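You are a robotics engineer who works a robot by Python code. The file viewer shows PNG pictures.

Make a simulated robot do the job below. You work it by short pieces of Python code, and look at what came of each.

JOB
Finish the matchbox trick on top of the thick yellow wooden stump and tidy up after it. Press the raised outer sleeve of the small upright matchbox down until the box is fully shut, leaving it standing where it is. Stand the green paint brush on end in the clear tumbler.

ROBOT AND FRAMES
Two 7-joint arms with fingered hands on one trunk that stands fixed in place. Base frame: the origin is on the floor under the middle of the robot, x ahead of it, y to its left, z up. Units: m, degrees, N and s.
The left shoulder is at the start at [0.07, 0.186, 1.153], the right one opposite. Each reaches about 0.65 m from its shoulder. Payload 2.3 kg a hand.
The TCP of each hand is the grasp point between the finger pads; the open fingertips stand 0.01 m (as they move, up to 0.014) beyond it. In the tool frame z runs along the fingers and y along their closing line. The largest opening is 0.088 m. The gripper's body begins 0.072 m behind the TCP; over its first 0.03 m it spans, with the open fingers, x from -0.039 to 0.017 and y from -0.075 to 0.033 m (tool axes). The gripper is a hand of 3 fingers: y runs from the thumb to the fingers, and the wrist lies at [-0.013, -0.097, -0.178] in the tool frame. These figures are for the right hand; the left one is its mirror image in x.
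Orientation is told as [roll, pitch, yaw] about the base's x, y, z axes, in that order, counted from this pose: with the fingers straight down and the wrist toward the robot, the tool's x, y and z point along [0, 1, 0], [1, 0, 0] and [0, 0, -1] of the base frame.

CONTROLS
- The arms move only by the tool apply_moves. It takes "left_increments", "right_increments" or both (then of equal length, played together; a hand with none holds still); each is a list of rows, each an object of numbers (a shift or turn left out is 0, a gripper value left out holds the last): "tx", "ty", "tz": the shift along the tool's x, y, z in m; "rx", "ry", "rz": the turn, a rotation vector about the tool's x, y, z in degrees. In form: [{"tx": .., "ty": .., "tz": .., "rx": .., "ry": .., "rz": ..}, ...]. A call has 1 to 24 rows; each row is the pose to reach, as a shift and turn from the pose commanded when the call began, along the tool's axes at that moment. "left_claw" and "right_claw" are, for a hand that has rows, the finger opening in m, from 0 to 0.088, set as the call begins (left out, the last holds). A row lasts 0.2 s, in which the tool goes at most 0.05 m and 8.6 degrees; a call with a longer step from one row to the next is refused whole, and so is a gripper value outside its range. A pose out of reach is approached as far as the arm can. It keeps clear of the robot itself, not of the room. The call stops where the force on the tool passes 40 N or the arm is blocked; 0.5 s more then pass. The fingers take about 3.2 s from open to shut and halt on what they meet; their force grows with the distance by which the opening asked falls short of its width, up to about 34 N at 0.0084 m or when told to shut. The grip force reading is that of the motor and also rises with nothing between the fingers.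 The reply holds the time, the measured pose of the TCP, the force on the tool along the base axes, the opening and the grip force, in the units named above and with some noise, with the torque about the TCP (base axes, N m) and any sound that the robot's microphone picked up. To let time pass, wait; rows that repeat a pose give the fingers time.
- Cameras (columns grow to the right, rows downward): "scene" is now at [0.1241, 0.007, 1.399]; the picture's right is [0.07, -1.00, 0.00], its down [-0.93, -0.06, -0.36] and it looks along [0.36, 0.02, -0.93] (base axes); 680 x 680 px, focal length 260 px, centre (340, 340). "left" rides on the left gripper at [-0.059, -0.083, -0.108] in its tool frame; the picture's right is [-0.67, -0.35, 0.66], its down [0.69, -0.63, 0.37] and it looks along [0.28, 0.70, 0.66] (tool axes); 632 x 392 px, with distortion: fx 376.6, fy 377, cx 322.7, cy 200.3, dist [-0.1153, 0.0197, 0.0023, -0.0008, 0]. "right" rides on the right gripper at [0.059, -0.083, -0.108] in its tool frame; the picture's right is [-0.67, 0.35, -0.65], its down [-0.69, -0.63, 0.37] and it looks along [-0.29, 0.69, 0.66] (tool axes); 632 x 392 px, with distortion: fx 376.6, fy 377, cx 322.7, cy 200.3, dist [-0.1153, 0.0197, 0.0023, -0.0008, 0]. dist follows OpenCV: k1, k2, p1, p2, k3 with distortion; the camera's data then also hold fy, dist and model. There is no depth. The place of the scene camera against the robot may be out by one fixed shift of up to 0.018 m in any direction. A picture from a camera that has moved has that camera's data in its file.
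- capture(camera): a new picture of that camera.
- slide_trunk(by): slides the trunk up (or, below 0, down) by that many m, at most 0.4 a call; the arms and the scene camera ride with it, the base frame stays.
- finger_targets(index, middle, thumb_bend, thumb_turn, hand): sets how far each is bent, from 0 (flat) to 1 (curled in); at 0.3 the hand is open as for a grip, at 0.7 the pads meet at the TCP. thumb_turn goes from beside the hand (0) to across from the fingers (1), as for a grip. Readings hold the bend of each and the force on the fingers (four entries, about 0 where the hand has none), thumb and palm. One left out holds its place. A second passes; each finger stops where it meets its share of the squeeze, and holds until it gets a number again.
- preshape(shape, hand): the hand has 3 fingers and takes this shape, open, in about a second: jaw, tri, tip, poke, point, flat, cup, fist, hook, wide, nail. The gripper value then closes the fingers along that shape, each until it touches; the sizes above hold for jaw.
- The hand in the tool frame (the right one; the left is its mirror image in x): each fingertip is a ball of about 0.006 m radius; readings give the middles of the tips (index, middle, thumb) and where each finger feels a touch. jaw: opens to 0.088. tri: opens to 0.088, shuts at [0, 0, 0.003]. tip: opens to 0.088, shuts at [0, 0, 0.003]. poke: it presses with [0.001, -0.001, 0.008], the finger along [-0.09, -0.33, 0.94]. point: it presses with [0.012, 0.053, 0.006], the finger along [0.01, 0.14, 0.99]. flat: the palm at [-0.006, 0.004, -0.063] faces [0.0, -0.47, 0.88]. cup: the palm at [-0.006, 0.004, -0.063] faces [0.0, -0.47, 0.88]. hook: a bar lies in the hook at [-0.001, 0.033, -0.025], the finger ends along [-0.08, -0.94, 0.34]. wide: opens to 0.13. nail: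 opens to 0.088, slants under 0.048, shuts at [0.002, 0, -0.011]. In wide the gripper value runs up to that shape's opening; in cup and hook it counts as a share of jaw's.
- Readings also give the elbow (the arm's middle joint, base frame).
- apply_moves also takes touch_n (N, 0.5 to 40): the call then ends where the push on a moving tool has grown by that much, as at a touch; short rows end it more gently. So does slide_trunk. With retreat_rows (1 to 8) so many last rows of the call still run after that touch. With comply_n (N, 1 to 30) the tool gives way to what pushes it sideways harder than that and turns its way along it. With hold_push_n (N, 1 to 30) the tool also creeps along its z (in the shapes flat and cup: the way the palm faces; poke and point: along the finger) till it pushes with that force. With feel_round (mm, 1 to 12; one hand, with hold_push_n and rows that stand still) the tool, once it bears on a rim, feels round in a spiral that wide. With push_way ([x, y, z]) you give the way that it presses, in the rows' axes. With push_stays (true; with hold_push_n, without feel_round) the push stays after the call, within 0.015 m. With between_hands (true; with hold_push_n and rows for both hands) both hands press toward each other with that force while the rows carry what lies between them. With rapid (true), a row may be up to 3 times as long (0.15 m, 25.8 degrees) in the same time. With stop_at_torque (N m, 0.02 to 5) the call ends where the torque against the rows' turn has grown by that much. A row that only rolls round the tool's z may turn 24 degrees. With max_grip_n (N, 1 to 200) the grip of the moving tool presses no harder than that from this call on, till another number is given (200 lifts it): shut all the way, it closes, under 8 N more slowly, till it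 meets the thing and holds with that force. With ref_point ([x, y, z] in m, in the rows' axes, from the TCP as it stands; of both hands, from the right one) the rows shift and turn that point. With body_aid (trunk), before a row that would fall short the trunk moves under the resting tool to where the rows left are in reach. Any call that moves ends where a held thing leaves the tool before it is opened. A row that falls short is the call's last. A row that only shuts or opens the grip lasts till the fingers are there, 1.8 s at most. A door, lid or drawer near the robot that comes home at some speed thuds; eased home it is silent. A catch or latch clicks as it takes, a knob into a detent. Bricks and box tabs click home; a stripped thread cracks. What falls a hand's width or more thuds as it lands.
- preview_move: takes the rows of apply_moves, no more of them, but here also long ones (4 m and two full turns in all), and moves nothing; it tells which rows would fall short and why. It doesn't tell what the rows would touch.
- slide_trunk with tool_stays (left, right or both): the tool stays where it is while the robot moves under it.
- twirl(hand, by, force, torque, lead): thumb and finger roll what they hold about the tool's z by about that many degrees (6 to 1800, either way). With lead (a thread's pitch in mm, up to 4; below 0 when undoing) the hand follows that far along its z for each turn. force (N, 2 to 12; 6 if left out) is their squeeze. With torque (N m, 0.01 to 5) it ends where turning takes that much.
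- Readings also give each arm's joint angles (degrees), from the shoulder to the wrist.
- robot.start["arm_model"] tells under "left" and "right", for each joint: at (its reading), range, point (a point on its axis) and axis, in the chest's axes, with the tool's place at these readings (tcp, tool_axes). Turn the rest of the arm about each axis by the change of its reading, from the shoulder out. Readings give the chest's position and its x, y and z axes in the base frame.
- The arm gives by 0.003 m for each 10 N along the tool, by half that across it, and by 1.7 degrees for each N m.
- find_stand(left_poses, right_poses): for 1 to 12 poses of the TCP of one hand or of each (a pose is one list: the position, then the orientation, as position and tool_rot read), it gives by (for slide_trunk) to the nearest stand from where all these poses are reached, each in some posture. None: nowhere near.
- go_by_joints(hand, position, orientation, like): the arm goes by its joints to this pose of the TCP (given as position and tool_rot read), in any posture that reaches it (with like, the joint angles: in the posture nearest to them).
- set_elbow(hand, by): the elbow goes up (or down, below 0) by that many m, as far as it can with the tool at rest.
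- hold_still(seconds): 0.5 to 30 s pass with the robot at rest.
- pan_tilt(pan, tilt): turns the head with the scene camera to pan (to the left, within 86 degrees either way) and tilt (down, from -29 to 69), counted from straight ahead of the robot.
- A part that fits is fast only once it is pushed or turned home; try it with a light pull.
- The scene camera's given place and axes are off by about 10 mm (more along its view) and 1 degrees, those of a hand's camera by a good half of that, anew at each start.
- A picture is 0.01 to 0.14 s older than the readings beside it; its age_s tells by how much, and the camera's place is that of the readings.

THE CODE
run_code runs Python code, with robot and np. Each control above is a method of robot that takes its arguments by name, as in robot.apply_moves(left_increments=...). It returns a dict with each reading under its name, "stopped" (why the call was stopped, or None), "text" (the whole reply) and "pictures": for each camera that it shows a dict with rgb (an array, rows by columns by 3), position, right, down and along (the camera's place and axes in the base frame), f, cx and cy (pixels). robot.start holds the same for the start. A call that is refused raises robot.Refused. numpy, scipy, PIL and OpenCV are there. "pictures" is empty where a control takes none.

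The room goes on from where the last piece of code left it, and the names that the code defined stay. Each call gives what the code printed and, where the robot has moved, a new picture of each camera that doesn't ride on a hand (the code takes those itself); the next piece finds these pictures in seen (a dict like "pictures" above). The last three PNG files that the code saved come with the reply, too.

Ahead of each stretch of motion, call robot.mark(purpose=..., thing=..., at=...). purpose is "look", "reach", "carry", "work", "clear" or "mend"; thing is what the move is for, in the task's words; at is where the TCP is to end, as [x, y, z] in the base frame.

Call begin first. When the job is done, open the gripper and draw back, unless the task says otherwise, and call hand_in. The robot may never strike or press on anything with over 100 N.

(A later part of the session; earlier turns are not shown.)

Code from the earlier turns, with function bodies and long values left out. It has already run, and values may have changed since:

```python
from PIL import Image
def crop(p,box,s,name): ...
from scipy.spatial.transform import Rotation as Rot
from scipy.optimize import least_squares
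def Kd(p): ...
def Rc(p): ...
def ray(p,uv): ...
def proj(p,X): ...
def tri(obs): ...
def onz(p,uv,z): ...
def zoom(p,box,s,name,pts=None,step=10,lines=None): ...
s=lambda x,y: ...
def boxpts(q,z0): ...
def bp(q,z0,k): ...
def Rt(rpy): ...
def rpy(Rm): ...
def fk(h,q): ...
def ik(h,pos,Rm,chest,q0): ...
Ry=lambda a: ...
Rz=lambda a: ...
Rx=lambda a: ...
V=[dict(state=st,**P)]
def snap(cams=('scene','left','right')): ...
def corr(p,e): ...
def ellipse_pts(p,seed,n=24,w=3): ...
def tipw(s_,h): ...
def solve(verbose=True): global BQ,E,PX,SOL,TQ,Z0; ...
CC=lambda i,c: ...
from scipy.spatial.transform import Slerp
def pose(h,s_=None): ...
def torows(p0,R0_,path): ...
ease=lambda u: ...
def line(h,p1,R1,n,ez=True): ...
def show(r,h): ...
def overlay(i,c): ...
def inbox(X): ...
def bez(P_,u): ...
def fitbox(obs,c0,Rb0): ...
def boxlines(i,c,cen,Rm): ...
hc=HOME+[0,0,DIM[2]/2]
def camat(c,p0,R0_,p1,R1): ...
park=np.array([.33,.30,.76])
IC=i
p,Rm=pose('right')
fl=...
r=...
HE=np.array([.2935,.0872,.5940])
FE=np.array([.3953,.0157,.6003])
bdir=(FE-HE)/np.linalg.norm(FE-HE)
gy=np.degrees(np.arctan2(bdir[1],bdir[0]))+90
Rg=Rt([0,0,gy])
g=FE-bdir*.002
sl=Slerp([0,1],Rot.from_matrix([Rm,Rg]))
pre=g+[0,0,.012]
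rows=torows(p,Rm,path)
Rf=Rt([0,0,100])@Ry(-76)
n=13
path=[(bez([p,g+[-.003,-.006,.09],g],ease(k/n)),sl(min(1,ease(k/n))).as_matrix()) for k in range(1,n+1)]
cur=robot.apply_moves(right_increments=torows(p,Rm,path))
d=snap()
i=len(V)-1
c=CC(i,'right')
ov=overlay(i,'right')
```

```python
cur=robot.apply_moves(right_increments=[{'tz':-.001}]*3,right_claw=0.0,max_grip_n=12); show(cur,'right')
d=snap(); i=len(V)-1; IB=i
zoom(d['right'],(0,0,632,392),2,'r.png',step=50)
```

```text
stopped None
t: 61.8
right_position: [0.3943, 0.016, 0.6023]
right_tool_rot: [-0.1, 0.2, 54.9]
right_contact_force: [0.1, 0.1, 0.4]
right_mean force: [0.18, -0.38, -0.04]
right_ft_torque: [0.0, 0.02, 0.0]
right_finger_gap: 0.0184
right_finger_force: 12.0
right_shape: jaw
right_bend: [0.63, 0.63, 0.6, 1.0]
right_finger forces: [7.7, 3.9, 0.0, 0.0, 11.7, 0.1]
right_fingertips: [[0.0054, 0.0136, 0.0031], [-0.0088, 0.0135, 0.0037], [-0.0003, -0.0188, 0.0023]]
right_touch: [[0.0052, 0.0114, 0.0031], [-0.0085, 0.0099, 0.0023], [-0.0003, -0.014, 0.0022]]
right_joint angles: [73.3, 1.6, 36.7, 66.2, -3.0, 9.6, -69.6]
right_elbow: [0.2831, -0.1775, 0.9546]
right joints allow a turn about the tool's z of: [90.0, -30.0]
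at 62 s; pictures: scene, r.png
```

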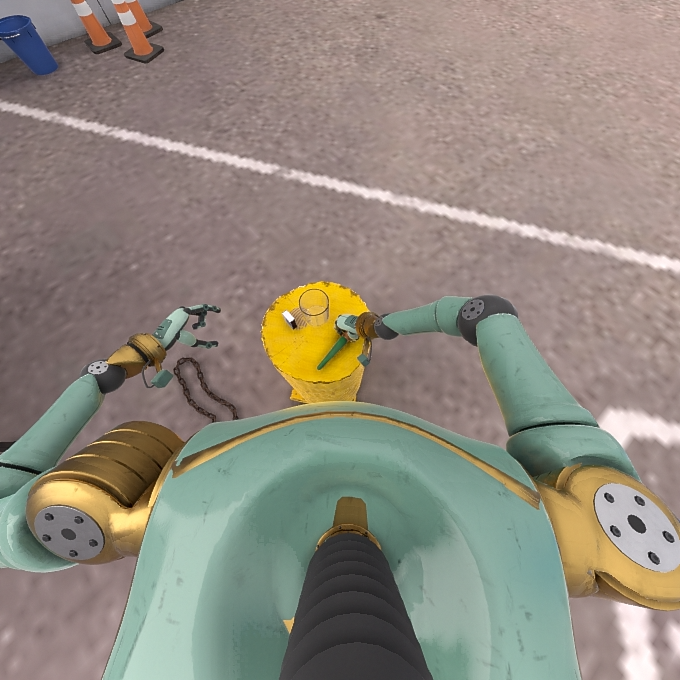

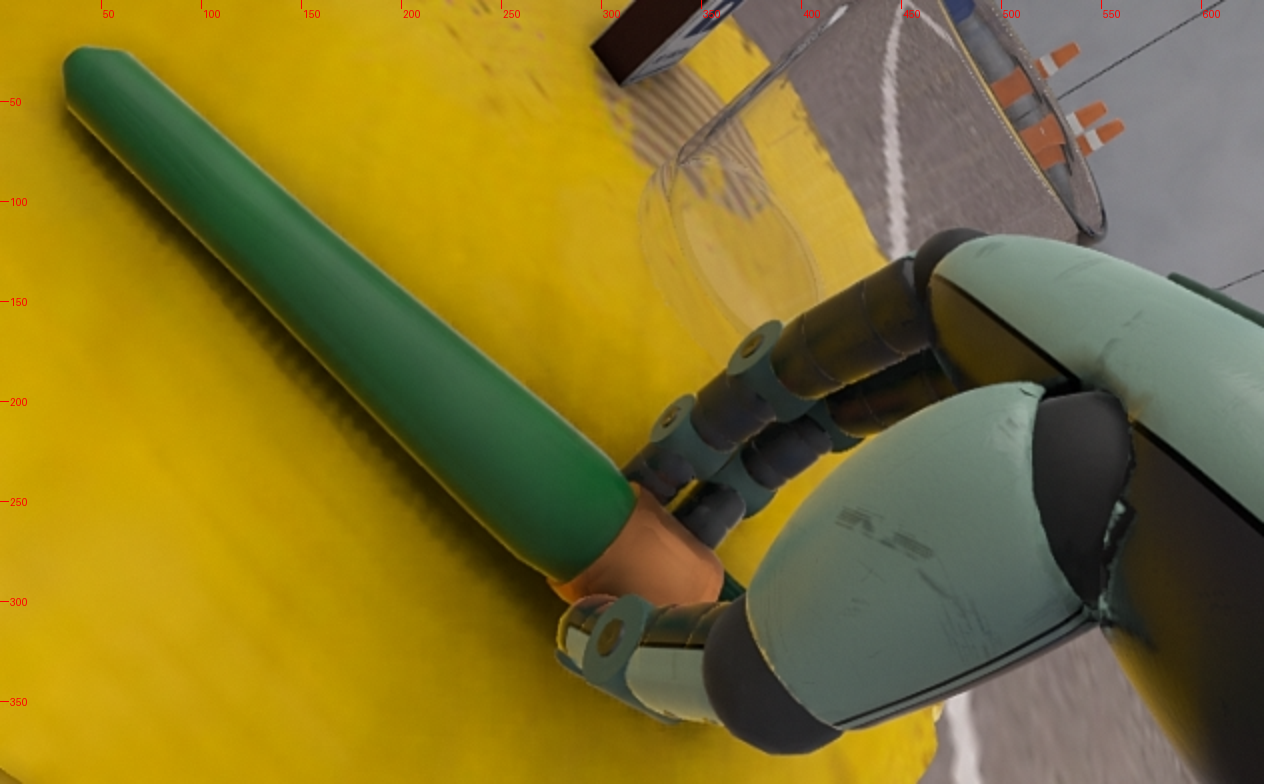

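```python
cur=d['state']; p,Rm=pose('right')
het=np.array([.1225,-.003,.009]); fet=np.array([-.002,-.0025,.002])
FY=100; Rf=Rt([0,0,FY])@Ry(-77); hd=np.array([np.cos(np.radians(FY-90)),np.sin(np.radians(FY-90)),0])
TC=np.array([TQ[0],TQ[1],0])
hov=TC+hd*.002+[0,0,TQ[2]+.022]-Rf@het; print(hov)
sl=Slerp([0,1],Rot.from_matrix([Rm,Rf])); n=24; path=[]
for k in range(1,n+1):
    u=k/n; e=ease(u); r_=ease(np.clip((u-.12)/.80,0,1))
    path.append((bez([p,p+[-.003,-.005,.15],np.array([.41,.04,hov[2]+.045]),hov],e),sl(min(1,r_)).as_matrix()))
for pp,RR in path:
    e_=pp+RR@het; ax=np.linspace(e_,pp+RR@[-.043,0,0],20)
    def dt(X): 
        return np.hypot(np.clip(np.linalg.norm(X[:,:2]-TC[:2],axis=1)-.04,0,None),np.clip(X[:,2]-TQ[2],0,None)).min()
    hand=pp+np.array([[x,y,z] for x in (-.024,.02) for y in (-.045,0,.04) for z in (0.009,-.05,-.1)])@RR.T
    print(pp.round(3),'end',e_.round(3),'brush-tumbler',round(dt(ax),3),'hand',round(dt(hand),3),'box',np.linalg.norm(ax-hc,axis=1).min().round(3))
rows=torows(p,Rm,path); print(robot.preview_move(right_increments=rows)['text'])
```

```text
[0.4719 0.1145 0.8201]
[0.394 0.016 0.605] end [0.292 0.084 0.595] brush-tumbler 0.069 hand 0.03 box 0.153
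[0.394 0.016 0.611] end [0.292 0.084 0.602] brush-tumbler 0.07 hand 0.03 box 0.153
[0.394 0.016 0.621] end [0.292 0.083 0.612] brush-tumbler 0.07 hand 0.03 box 0.153
[0.394 0.015 0.635] end [0.292 0.083 0.624] brush-tumbler 0.07 hand 0.031 box 0.154
[0.394 0.016 0.651] end [0.291 0.081 0.637] brush-tumbler 0.07 hand 0.031 box 0.157
[0.395 0.016 0.669] end [0.291 0.079 0.649] brush-tumbler 0.069 hand 0.03 box 0.161
[0.395 0.017 0.689] end [0.291 0.076 0.661] brush-tumbler 0.068 hand 0.03 box 0.166
[0.397 0.019 0.709] end [0.293 0.074 0.673] brush-tumbler 0.072 hand 0.036 box 0.172
[0.399 0.022 0.73 ] end [0.296 0.071 0.683] brush-tumbler 0.078 hand 0.049 box 0.177
[0.401 0.025 0.749] end [0.302 0.069 0.692] brush-tumbler 0.086 hand 0.065 box 0.181
[0.405 0.03  0.768] end [0.309 0.067 0.7  ] brush-tumbler 0.091 hand 0.081 box 0.182
[0.409 0.035 0.784] end [0.319 0.066 0.706] brush-tumbler 0.093 hand 0.095 box 0.179
[0.414 0.042 0.799] end [0.331 0.066 0.711] brush-tumbler 0.09 hand 0.108 box 0.175
[0.419 0.049 0.81 ] end [0.345 0.068 0.714] brush-tumbler 0.082 hand 0.116 box 0.169
[0.425 0.057 0.819] end [0.361 0.07  0.716] brush-tumbler 0.07 hand 0.122 box 0.162
[0.432 0.066 0.825] end [0.377 0.073 0.716] brush-tumbler 0.058 hand 0.127 box 0.154
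[0.439 0.074 0.829] end [0.393 0.078 0.715] brush-tumbler 0.046 hand 0.13 box 0.146
[0.446 0.083 0.83 ] end [0.409 0.083 0.713] brush-tumbler 0.037 hand 0.132 box 0.139
[0.453 0.091 0.829] end [0.423 0.088 0.71 ] brush-tumbler 0.033 hand 0.131 box 0.132
[0.459 0.099 0.828] end [0.435 0.094 0.707] brush-tumbler 0.03 hand 0.129 box 0.127
[0.464 0.105 0.825] end [0.445 0.099 0.704] brush-tumbler 0.027 hand 0.127 box 0.122
[0.468 0.11  0.823] end [0.45  0.104 0.701] brush-tumbler 0.024 hand 0.124 box 0.118
[0.471 0.113 0.821] end [0.453 0.107 0.699] brush-tumbler 0.023 hand 0.123 box 0.116
[0.472 0.115 0.82 ] end [0.454 0.108 0.699] brush-tumbler 0.022 hand 0.122 box 0.115
every row is in reach
right fingertips at the last pose, as now bent (base frame): [[0.471, 0.128, 0.816], [0.474, 0.128, 0.829], [0.477, 0.096, 0.821]]
at 62 s; pictures: scene
```

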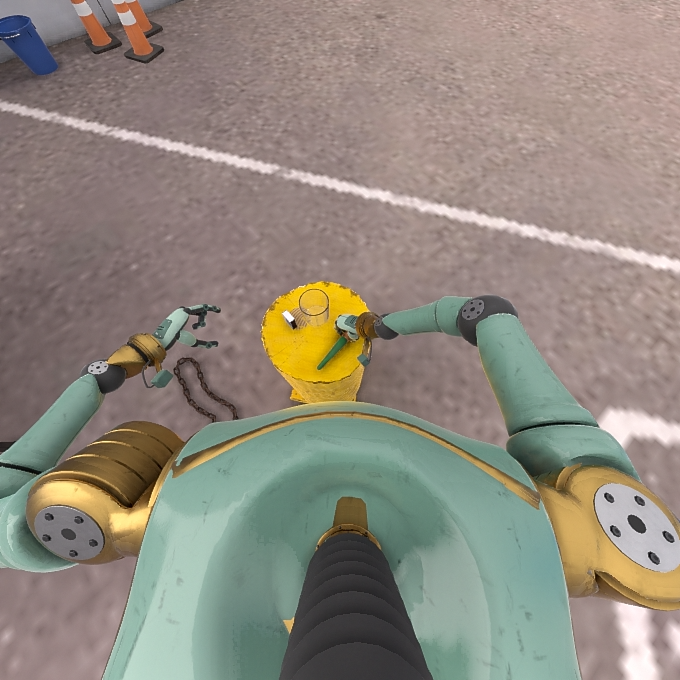

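```python
robot.mark(purpose='carry',thing='green paint brush into the clear tumbler',at=[.479,.116,.717])
cur=robot.apply_moves(right_increments=rows); show(cur,'right')
d=snap(); i=len(V)-1; p,Rm=pose('right',d['state'])
def bov(c_):
    c=CC(i,c_); return dict(pts=overlay(i,c_)['pts'],lines=[(proj(c,p+Rm@het)[0],proj(c,p+Rm@fet)[0])])
zoom(d['right'],(0,0,632,392),2,'r.png',step=50,**bov('right')); zoom(d['left'],(420,0,632,330),3,'l.png',**bov('left')); zoom(d['scene'],(270,230,370,340),9,'a.png',**bov('scene'))
```

```text
stopped None
t: 67.0
right_position: [0.4724, 0.1134, 0.822]
right_tool_rot: [-76.9, -0.2, 100.0]
right_contact_force: [-0.5, -1.2, -0.2]
right_ft_torque: [0.02, 0.03, -0.01]
right_finger_gap: 0.0184
right_finger_force: 12.0
right_shape: jaw
right_bend: [0.63, 0.63, 0.6, 1.0]
right_finger forces: [7.8, 3.9, 0.0, 0.0, 11.7, 0.1]
right_fingertips: [[0.0054, 0.0136, 0.0031], [-0.0102, 0.0139, 0.0032], [-0.0003, -0.0188, 0.0023]]
right_touch: [[0.0054, 0.0109, 0.0025], [-0.0093, 0.0103, 0.0031], [-0.0001, -0.0147, 0.0037]]
right_joint angles: [97.7, -10.7, 32.8, 90.0, -25.6, 57.0, -106.3]
right_elbow: [0.2936, -0.1312, 1.0491]
right joints allow a turn about the tool's z of: [80.0, -30.0]
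at 67 s; pictures: scene, r.png, l.png, a.png
```

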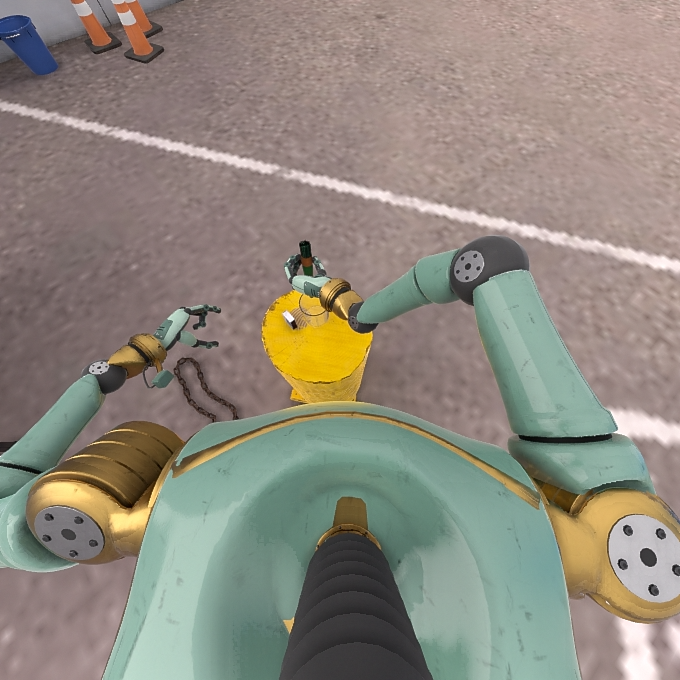

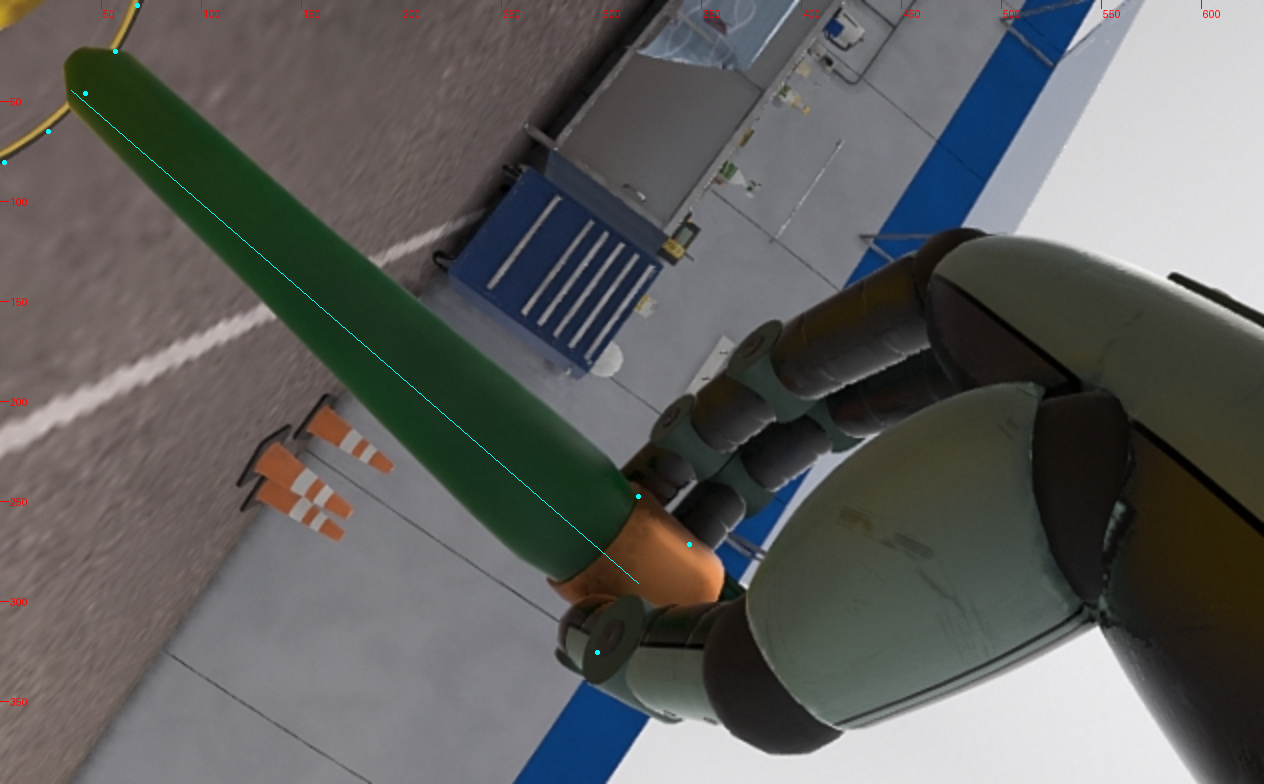

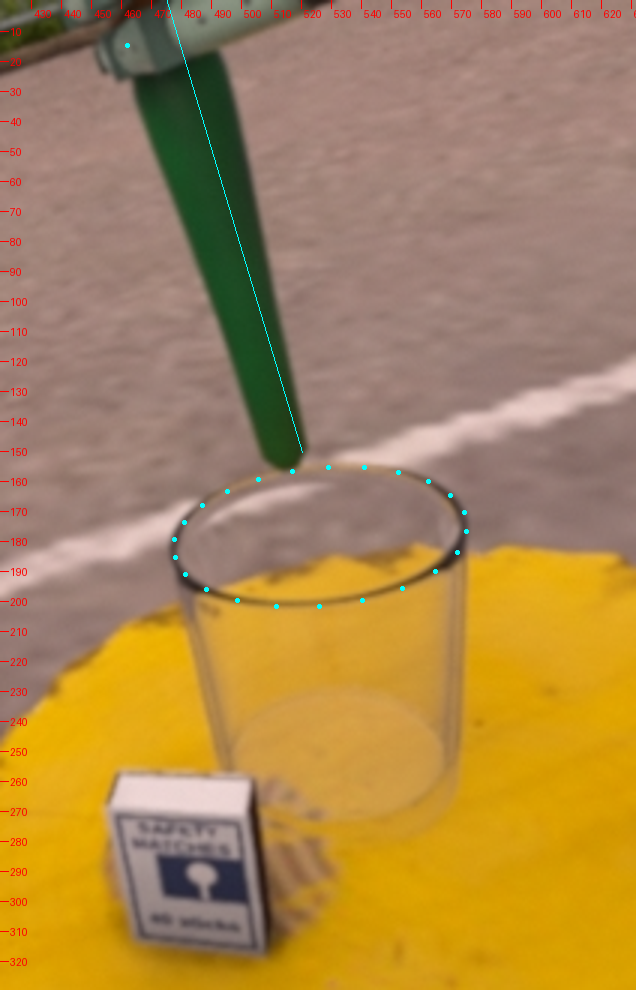

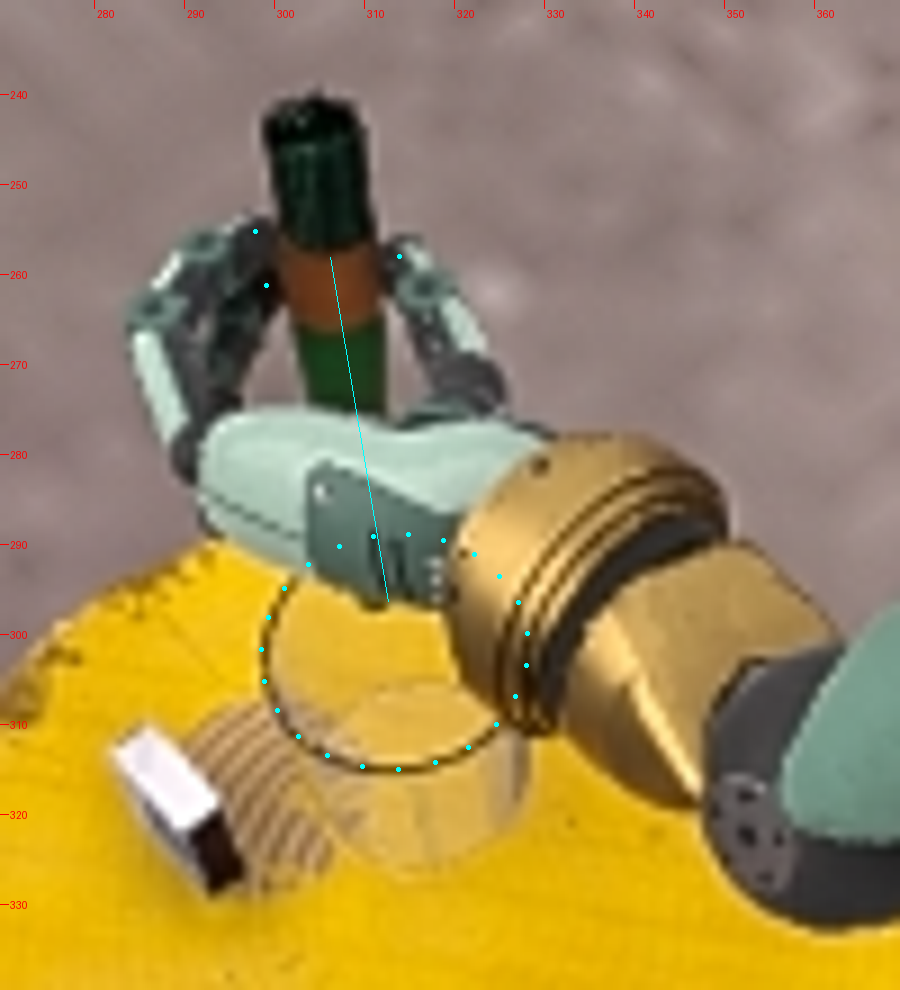

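```python
cur=d['state']
X,res=tri([(CC(i,'left'),(515,154.5)),(CC(i,'right'),(38,29.5))]); print(X,res,p+Rm@het,Rm.T@(X-p))
het=(het+2*Rm.T@(X-p))/3
ax=Rm@(fet-het); ax/=np.linalg.norm(ax); print('axis',ax,np.degrees(np.arccos(ax[2])))
ld=np.array([ax[0],ax[1],0]); ld/=np.linalg.norm(ld)
ZF=.5955
atrim=TC+ld*.021+[0,0,TQ[2]]; endp=atrim-ax*(TQ[2]-ZF)/ax[2]; fin=endp-Rm@het; print(endp,fin)
tgt=fin+[0,0,.008]
rows=line('right',tgt,Rm,10); pv=robot.preview_move(right_increments=rows)['text']; print(pv)
if pv.startswith('every row') and np.linalg.norm(fin-[.479,.116,.717])<.015:
    robot.mark(purpose='carry',thing='green paint brush into the clear tumbler',at=list(map(float,fin)))
    cur=robot.apply_moves(right_increments=rows); show(cur,'right')
    d=snap(); i=len(V)-1; p,Rm=pose('right',d['state'])
    zoom(d['right'],(0,0,632,392),2,'r.png',step=50,**bov('right')); zoom(d['left'],(420,50,632,330),4,'l.png',**bov('left')); zoom(d['scene'],(270,250,370,340),9,'a.png',**bov('scene'))
```

```text
[0.4534 0.1125 0.6978] [np.float64(1.7), np.float64(1.7)] [0.4541 0.1076 0.7006] [0.1253 0.002  0.0098]
axis [0.1704 0.0039 0.9854] 9.810947175783179
[0.459  0.1081 0.5955] [0.4777 0.1107 0.7188]
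every row is in reach
right fingertips at the last pose, as now bent (base frame): [[0.477, 0.125, 0.72], [0.48, 0.126, 0.735], [0.483, 0.094, 0.725]]
stopped None
t: 69.3
right_position: [0.4782, 0.1108, 0.7247]
right_tool_rot: [-76.9, -0.2, 100.1]
right_contact_force: [0.2, 0.0, -0.6]
right_ft_torque: [-0.02, -0.01, 0.0]
right_finger_gap: 0.0184
right_finger_force: 12.1
right_shape: jaw
right_bend: [0.63, 0.63, 0.6, 1.0]
right_finger forces: [7.7, 4.0, 0.0, 0.0, 11.7, 0.0]
right_fingertips: [[0.0054, 0.0136, 0.0031], [-0.0102, 0.0139, 0.0032], [-0.0003, -0.0188, 0.0023]]
right_touch: [[0.0046, 0.0108, 0.0026], [-0.0091, 0.0096, 0.0025], [0.0002, -0.0142, 0.0025]]
right_joint angles: [73.3, -12.7, 28.4, 62.3, -39.3, 52.9, -100.4]
right_elbow: [0.2733, -0.1258, 0.9542]
right joints allow a turn about the tool's z of: [30.0, -40.0]
at 69 s; pictures: scene, r.png, l.png, a.png
```

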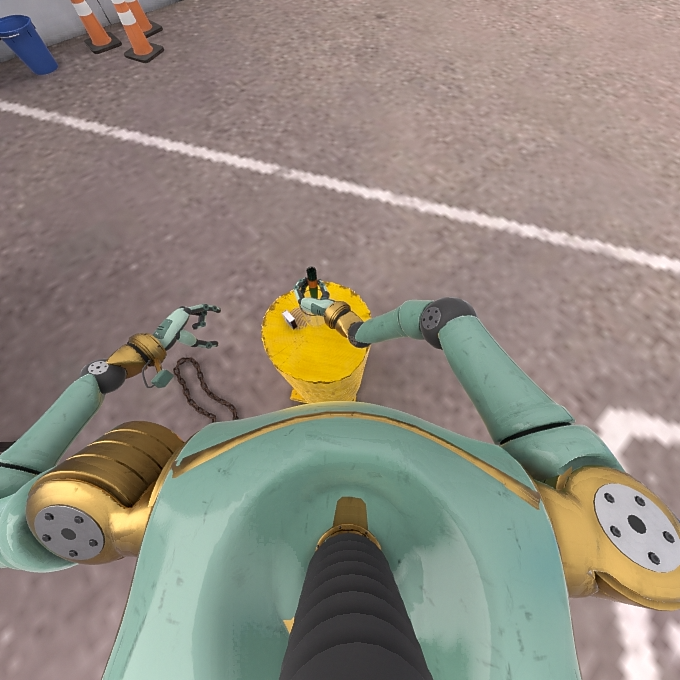

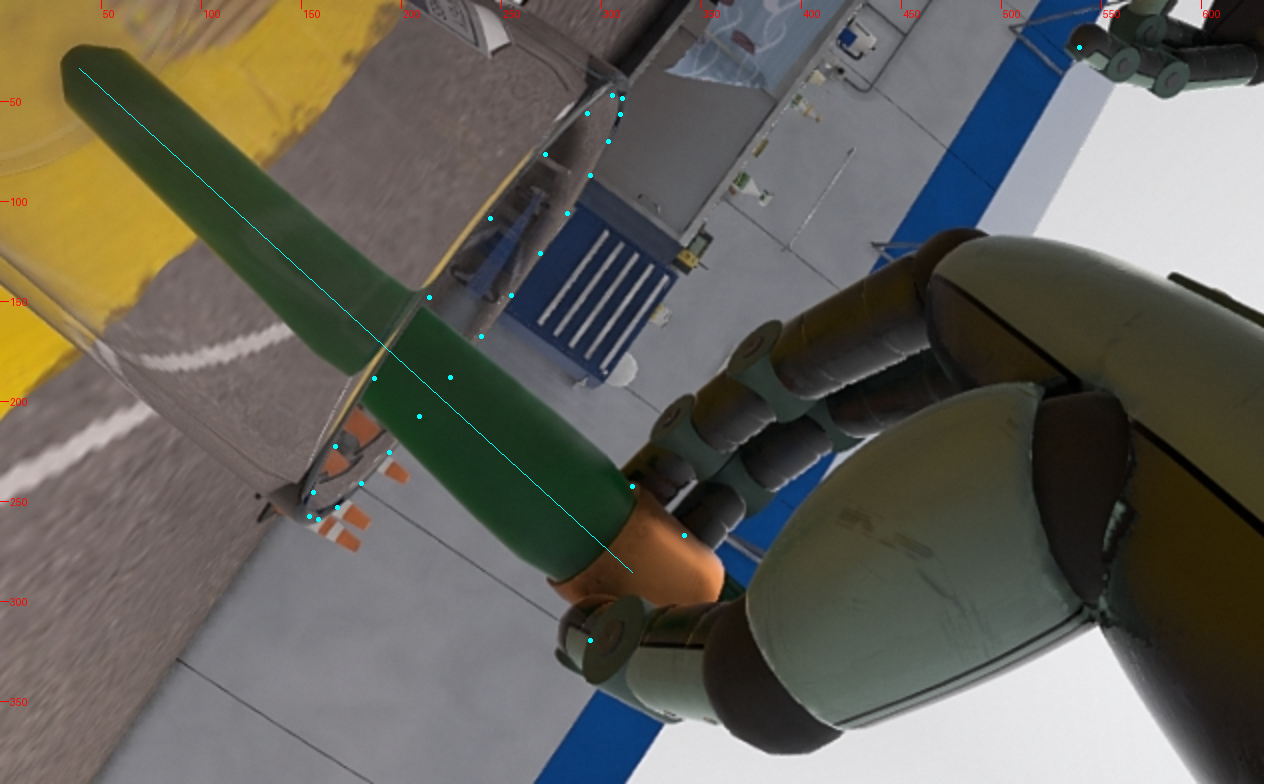

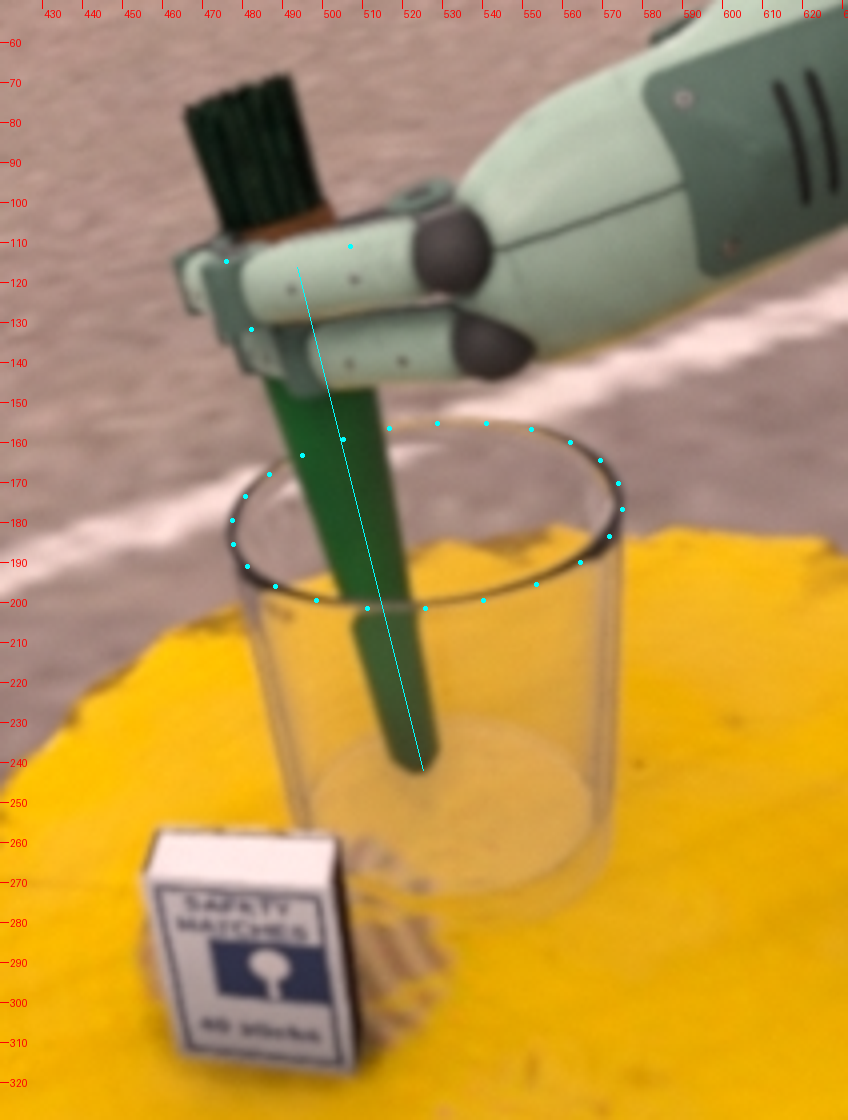

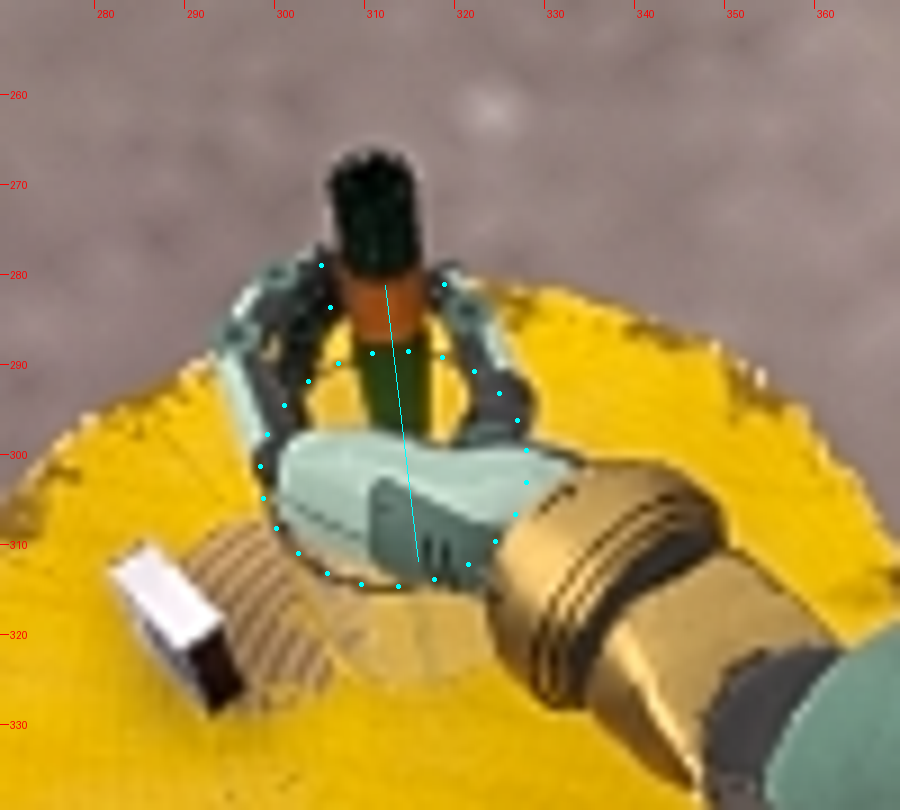

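```python
cur=d['state']; p,Rm=pose('right')
zs=[.002,.0035]+list(np.arange(.0045,.0135,.001))
cur=robot.apply_moves(right_increments=torows(p,Rm,[(p-[0,0,z],Rm) for z in zs]),touch_n=2.0); show(cur,'right')
if cur['stopped'] and abs(cur['right_position'][2]-fin[2])<.005:
    robot.mark(purpose='clear',thing='green paint brush',at=[.38,-.02,.79])
    cur=robot.apply_moves(right_increments=[{}]*3,right_claw=0.06); show(cur,'right')
d=snap(); i=len(V)-1
zoom(d['right'],(0,0,632,392),2,'r.png',step=50); zoom(d['left'],(420,50,632,330),4,'l.png'); zoom(d['scene'],(270,250,370,340),9,'a.png')
```

```text
stopped stopped in row 6 (right hand): the force on the tool changed by as much as was asked; the commanded pose now lies on the row's line, as far along as the tool got
t: 71.1
right_position: [0.4781, 0.1106, 0.7203]
right_tool_rot: [-76.9, -0.2, 100.1]
right_contact_force: [0.1, 1.1, 1.4]
right_ft_torque: [-0.01, 0.02, 0.0]
right_finger_gap: 0.0184
right_finger_force: 11.3
right_shape: jaw
right_bend: [0.63, 0.63, 0.6, 1.0]
right_finger forces: [7.9, 4.1, 0.0, 0.1, 11.8, 0.0]
right_fingertips: [[0.0036, 0.0141, 0.0031], [-0.0102, 0.0139, 0.0032], [-0.0003, -0.0188, 0.0023]]
right_touch: [[0.0047, 0.0111, 0.003], [-0.0084, 0.0099, 0.0035], [-0.0005, -0.0143, 0.002]]
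right_joint angles: [71.9, -13.2, 27.9, 59.9, -40.0, 52.3, -99.4]
right_elbow: [0.2715, -0.1214, 0.9512]
right joints allow a turn about the tool's z of: [30.0, -40.0]
stopped in row 6 (right hand): the force on the tool changed by as much as was asked; the commanded pose now lies on the row's line, as far along as the tool got
stopped None
t: 72.8
right_position: [0.4781, 0.1106, 0.7203]
right_tool_rot: [-76.9, -0.2, 100.1]
right_contact_force: [0.1, 0.2, 0.0]
right_mean force: [0.12, -0.02, 0.13]
right_ft_torque: [0.02, 0.0, -0.02]
right_finger_gap: 0.0604
right_finger_force: 0.1
right_shape: jaw
right_bend: [0.43, 0.43, 0.43, 0.99]
right_finger forces: [0.0, 0.1, 0.0, 0.1, 0.0, 0.0]
right_fingertips: [[0.0048, 0.0356, 0.0042], [-0.0102, 0.0354, 0.0029], [-0.0003, -0.0366, 0.0035]]
right_joint angles: [71.9, -13.2, 27.9, 59.9, -40.0, 52.3, -99.4]
right_elbow: [0.2715, -0.1214, 0.9512]
right joints allow a turn about the tool's z of: [30.0, -40.0]
at 73 s; pictures: scene, r.png, l.png, a.png
```

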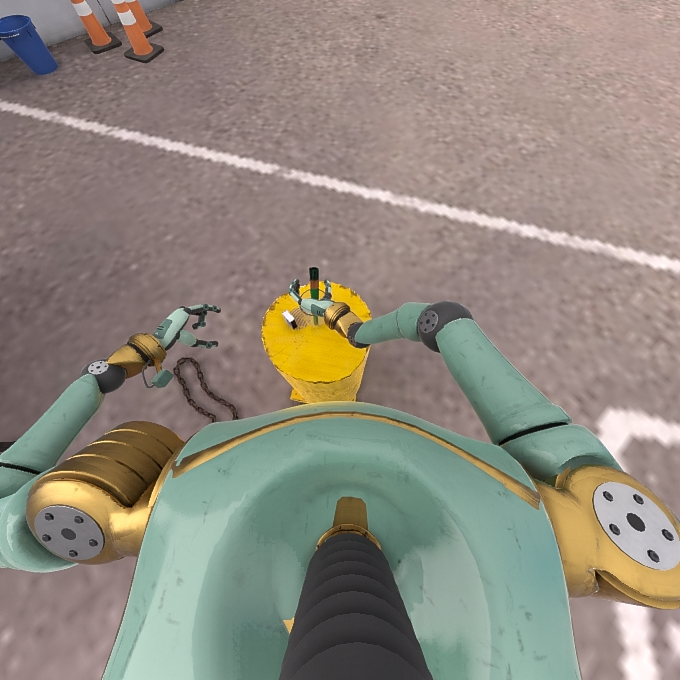

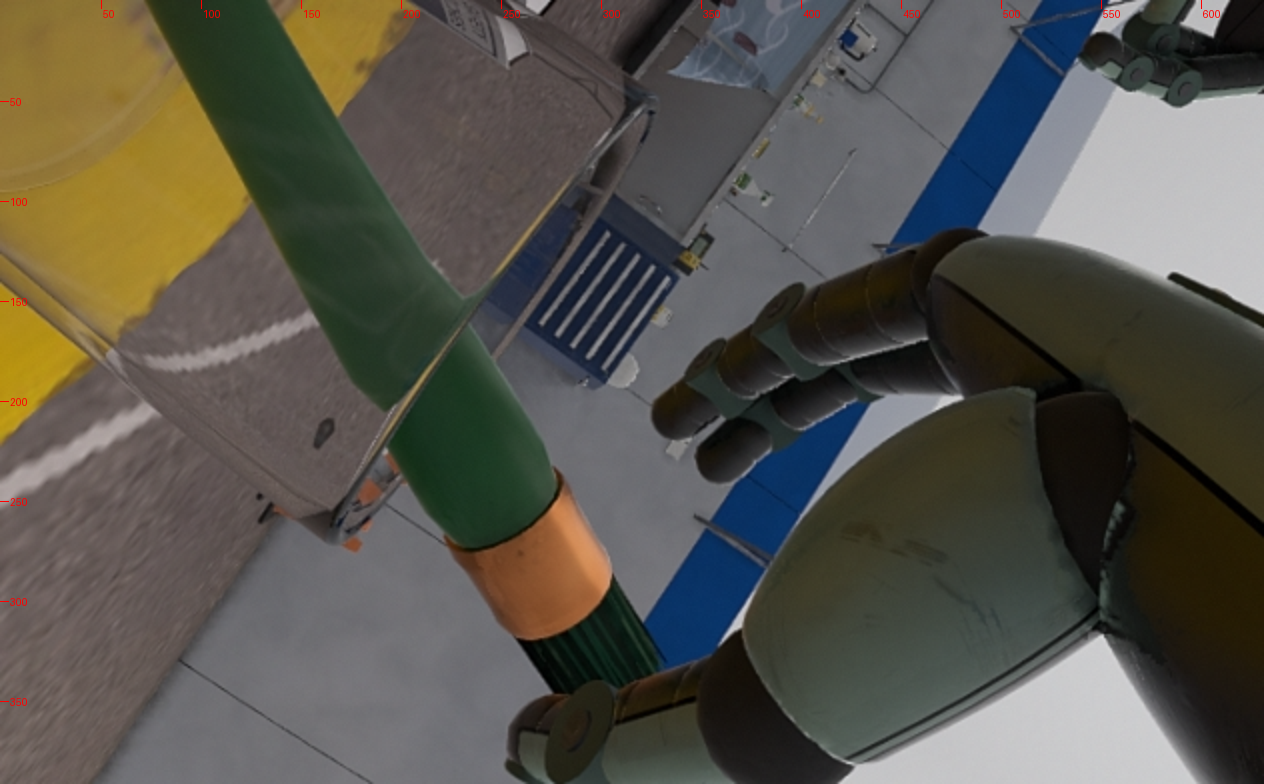

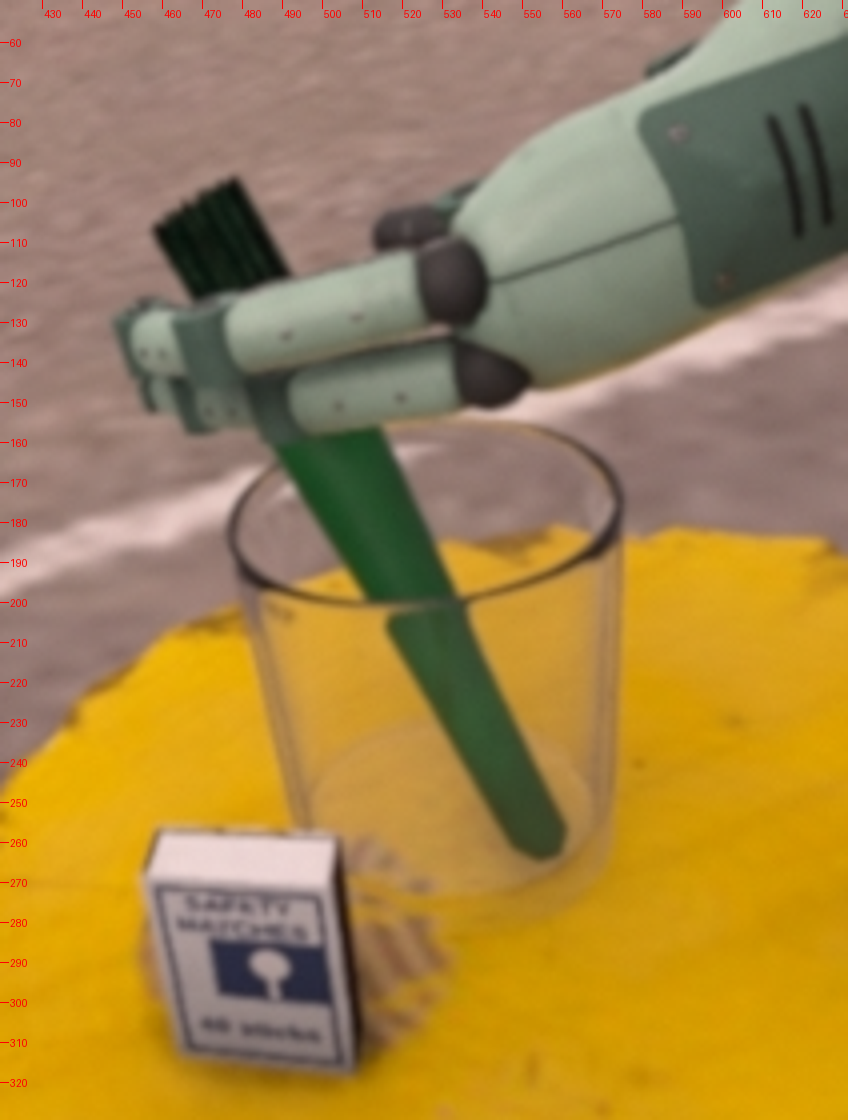

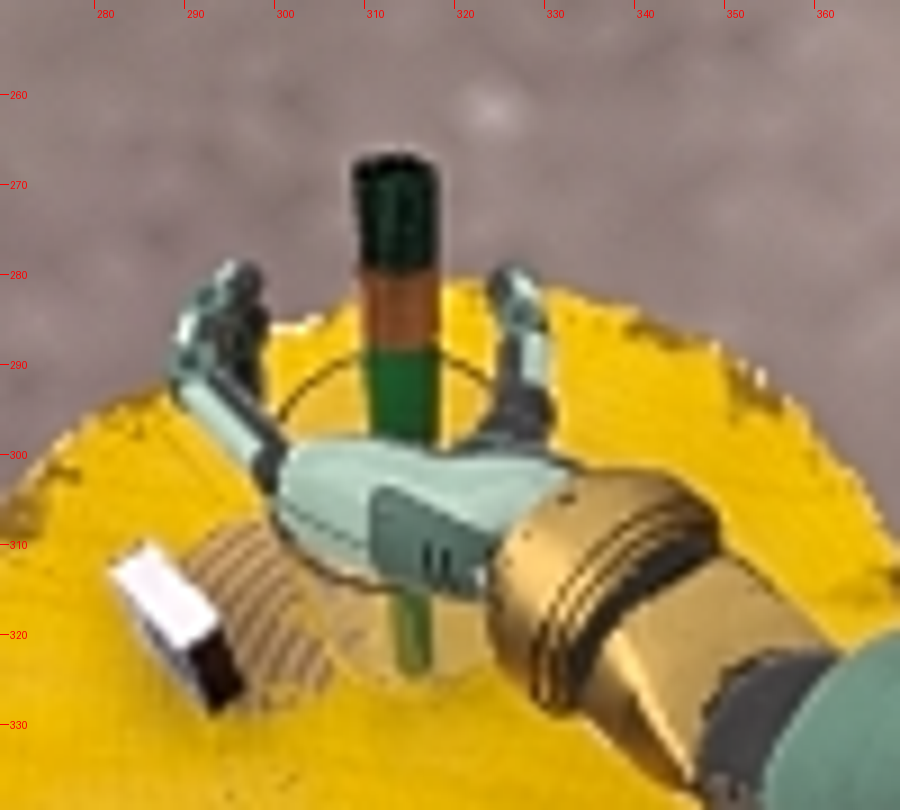

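```python
cur=d['state']; p,Rm=pose('right')
out=np.array([.41,.02,.79]); n=10
path=[(bez([p,p+[-.05,0,.05],out],ease(k/n)),Rm) for k in range(1,n+1)]
rows=torows(p,Rm,path); pv=robot.preview_move(right_increments=rows)['text']; print(pv)
if pv.startswith('every row'):
    robot.mark(purpose='clear',thing='green paint brush',at=list(map(float,out)))
    cur=robot.apply_moves(right_increments=rows,right_claw=0.08); show(cur,'right')
    d=snap(); i=len(V)-1
    a=np.concatenate([V[IC]['left']['rgb'][60:330,430:600],V[i-1]['left']['rgb'][60:330,430:600],d['left']['rgb'][60:330,430:600]],1)
    Image.fromarray(a.astype(np.uint8)).resize((510*3,270*3),Image.BICUBIC).save('l.png')
    zoom(d['scene'],(255,250,385,390),7,'a.png'); zoom(d['left'],(445,245,520,325),12,'r.png')
```

```text
every row is in reach
right fingertips at the last pose, as now bent (base frame): [[0.406, 0.057, 0.785], [0.408, 0.057, 0.799], [0.419, -0.015, 0.789]]
stopped None
t: 75.1
right_position: [0.4088, 0.022, 0.7908]
right_tool_rot: [-76.9, -0.2, 100.1]
right_contact_force: [-0.6, 0.2, 0.6]
right_ft_torque: [-0.04, -0.04, -0.01]
right_finger_gap: 0.0802
right_finger_force: 0.2
right_shape: jaw
right_bend: [0.33, 0.34, 0.33, 0.98]
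right_finger forces: [0.1, 0.1, 0.0, 0.0, 0.0, 0.1]
right_fingertips: [[0.0048, 0.046, 0.0043], [-0.0098, 0.0448, 0.0022], [-0.0006, -0.047, 0.0017]]
right_joint angles: [93.6, 4.6, 24.3, 113.4, -39.8, 76.0, -113.4]
right_elbow: [0.2992, -0.1947, 1.0319]
right joints allow a turn about the tool's z of: [210.0, -50.0]
at 75 s; pictures: scene, l.png, a.png, r.png
```

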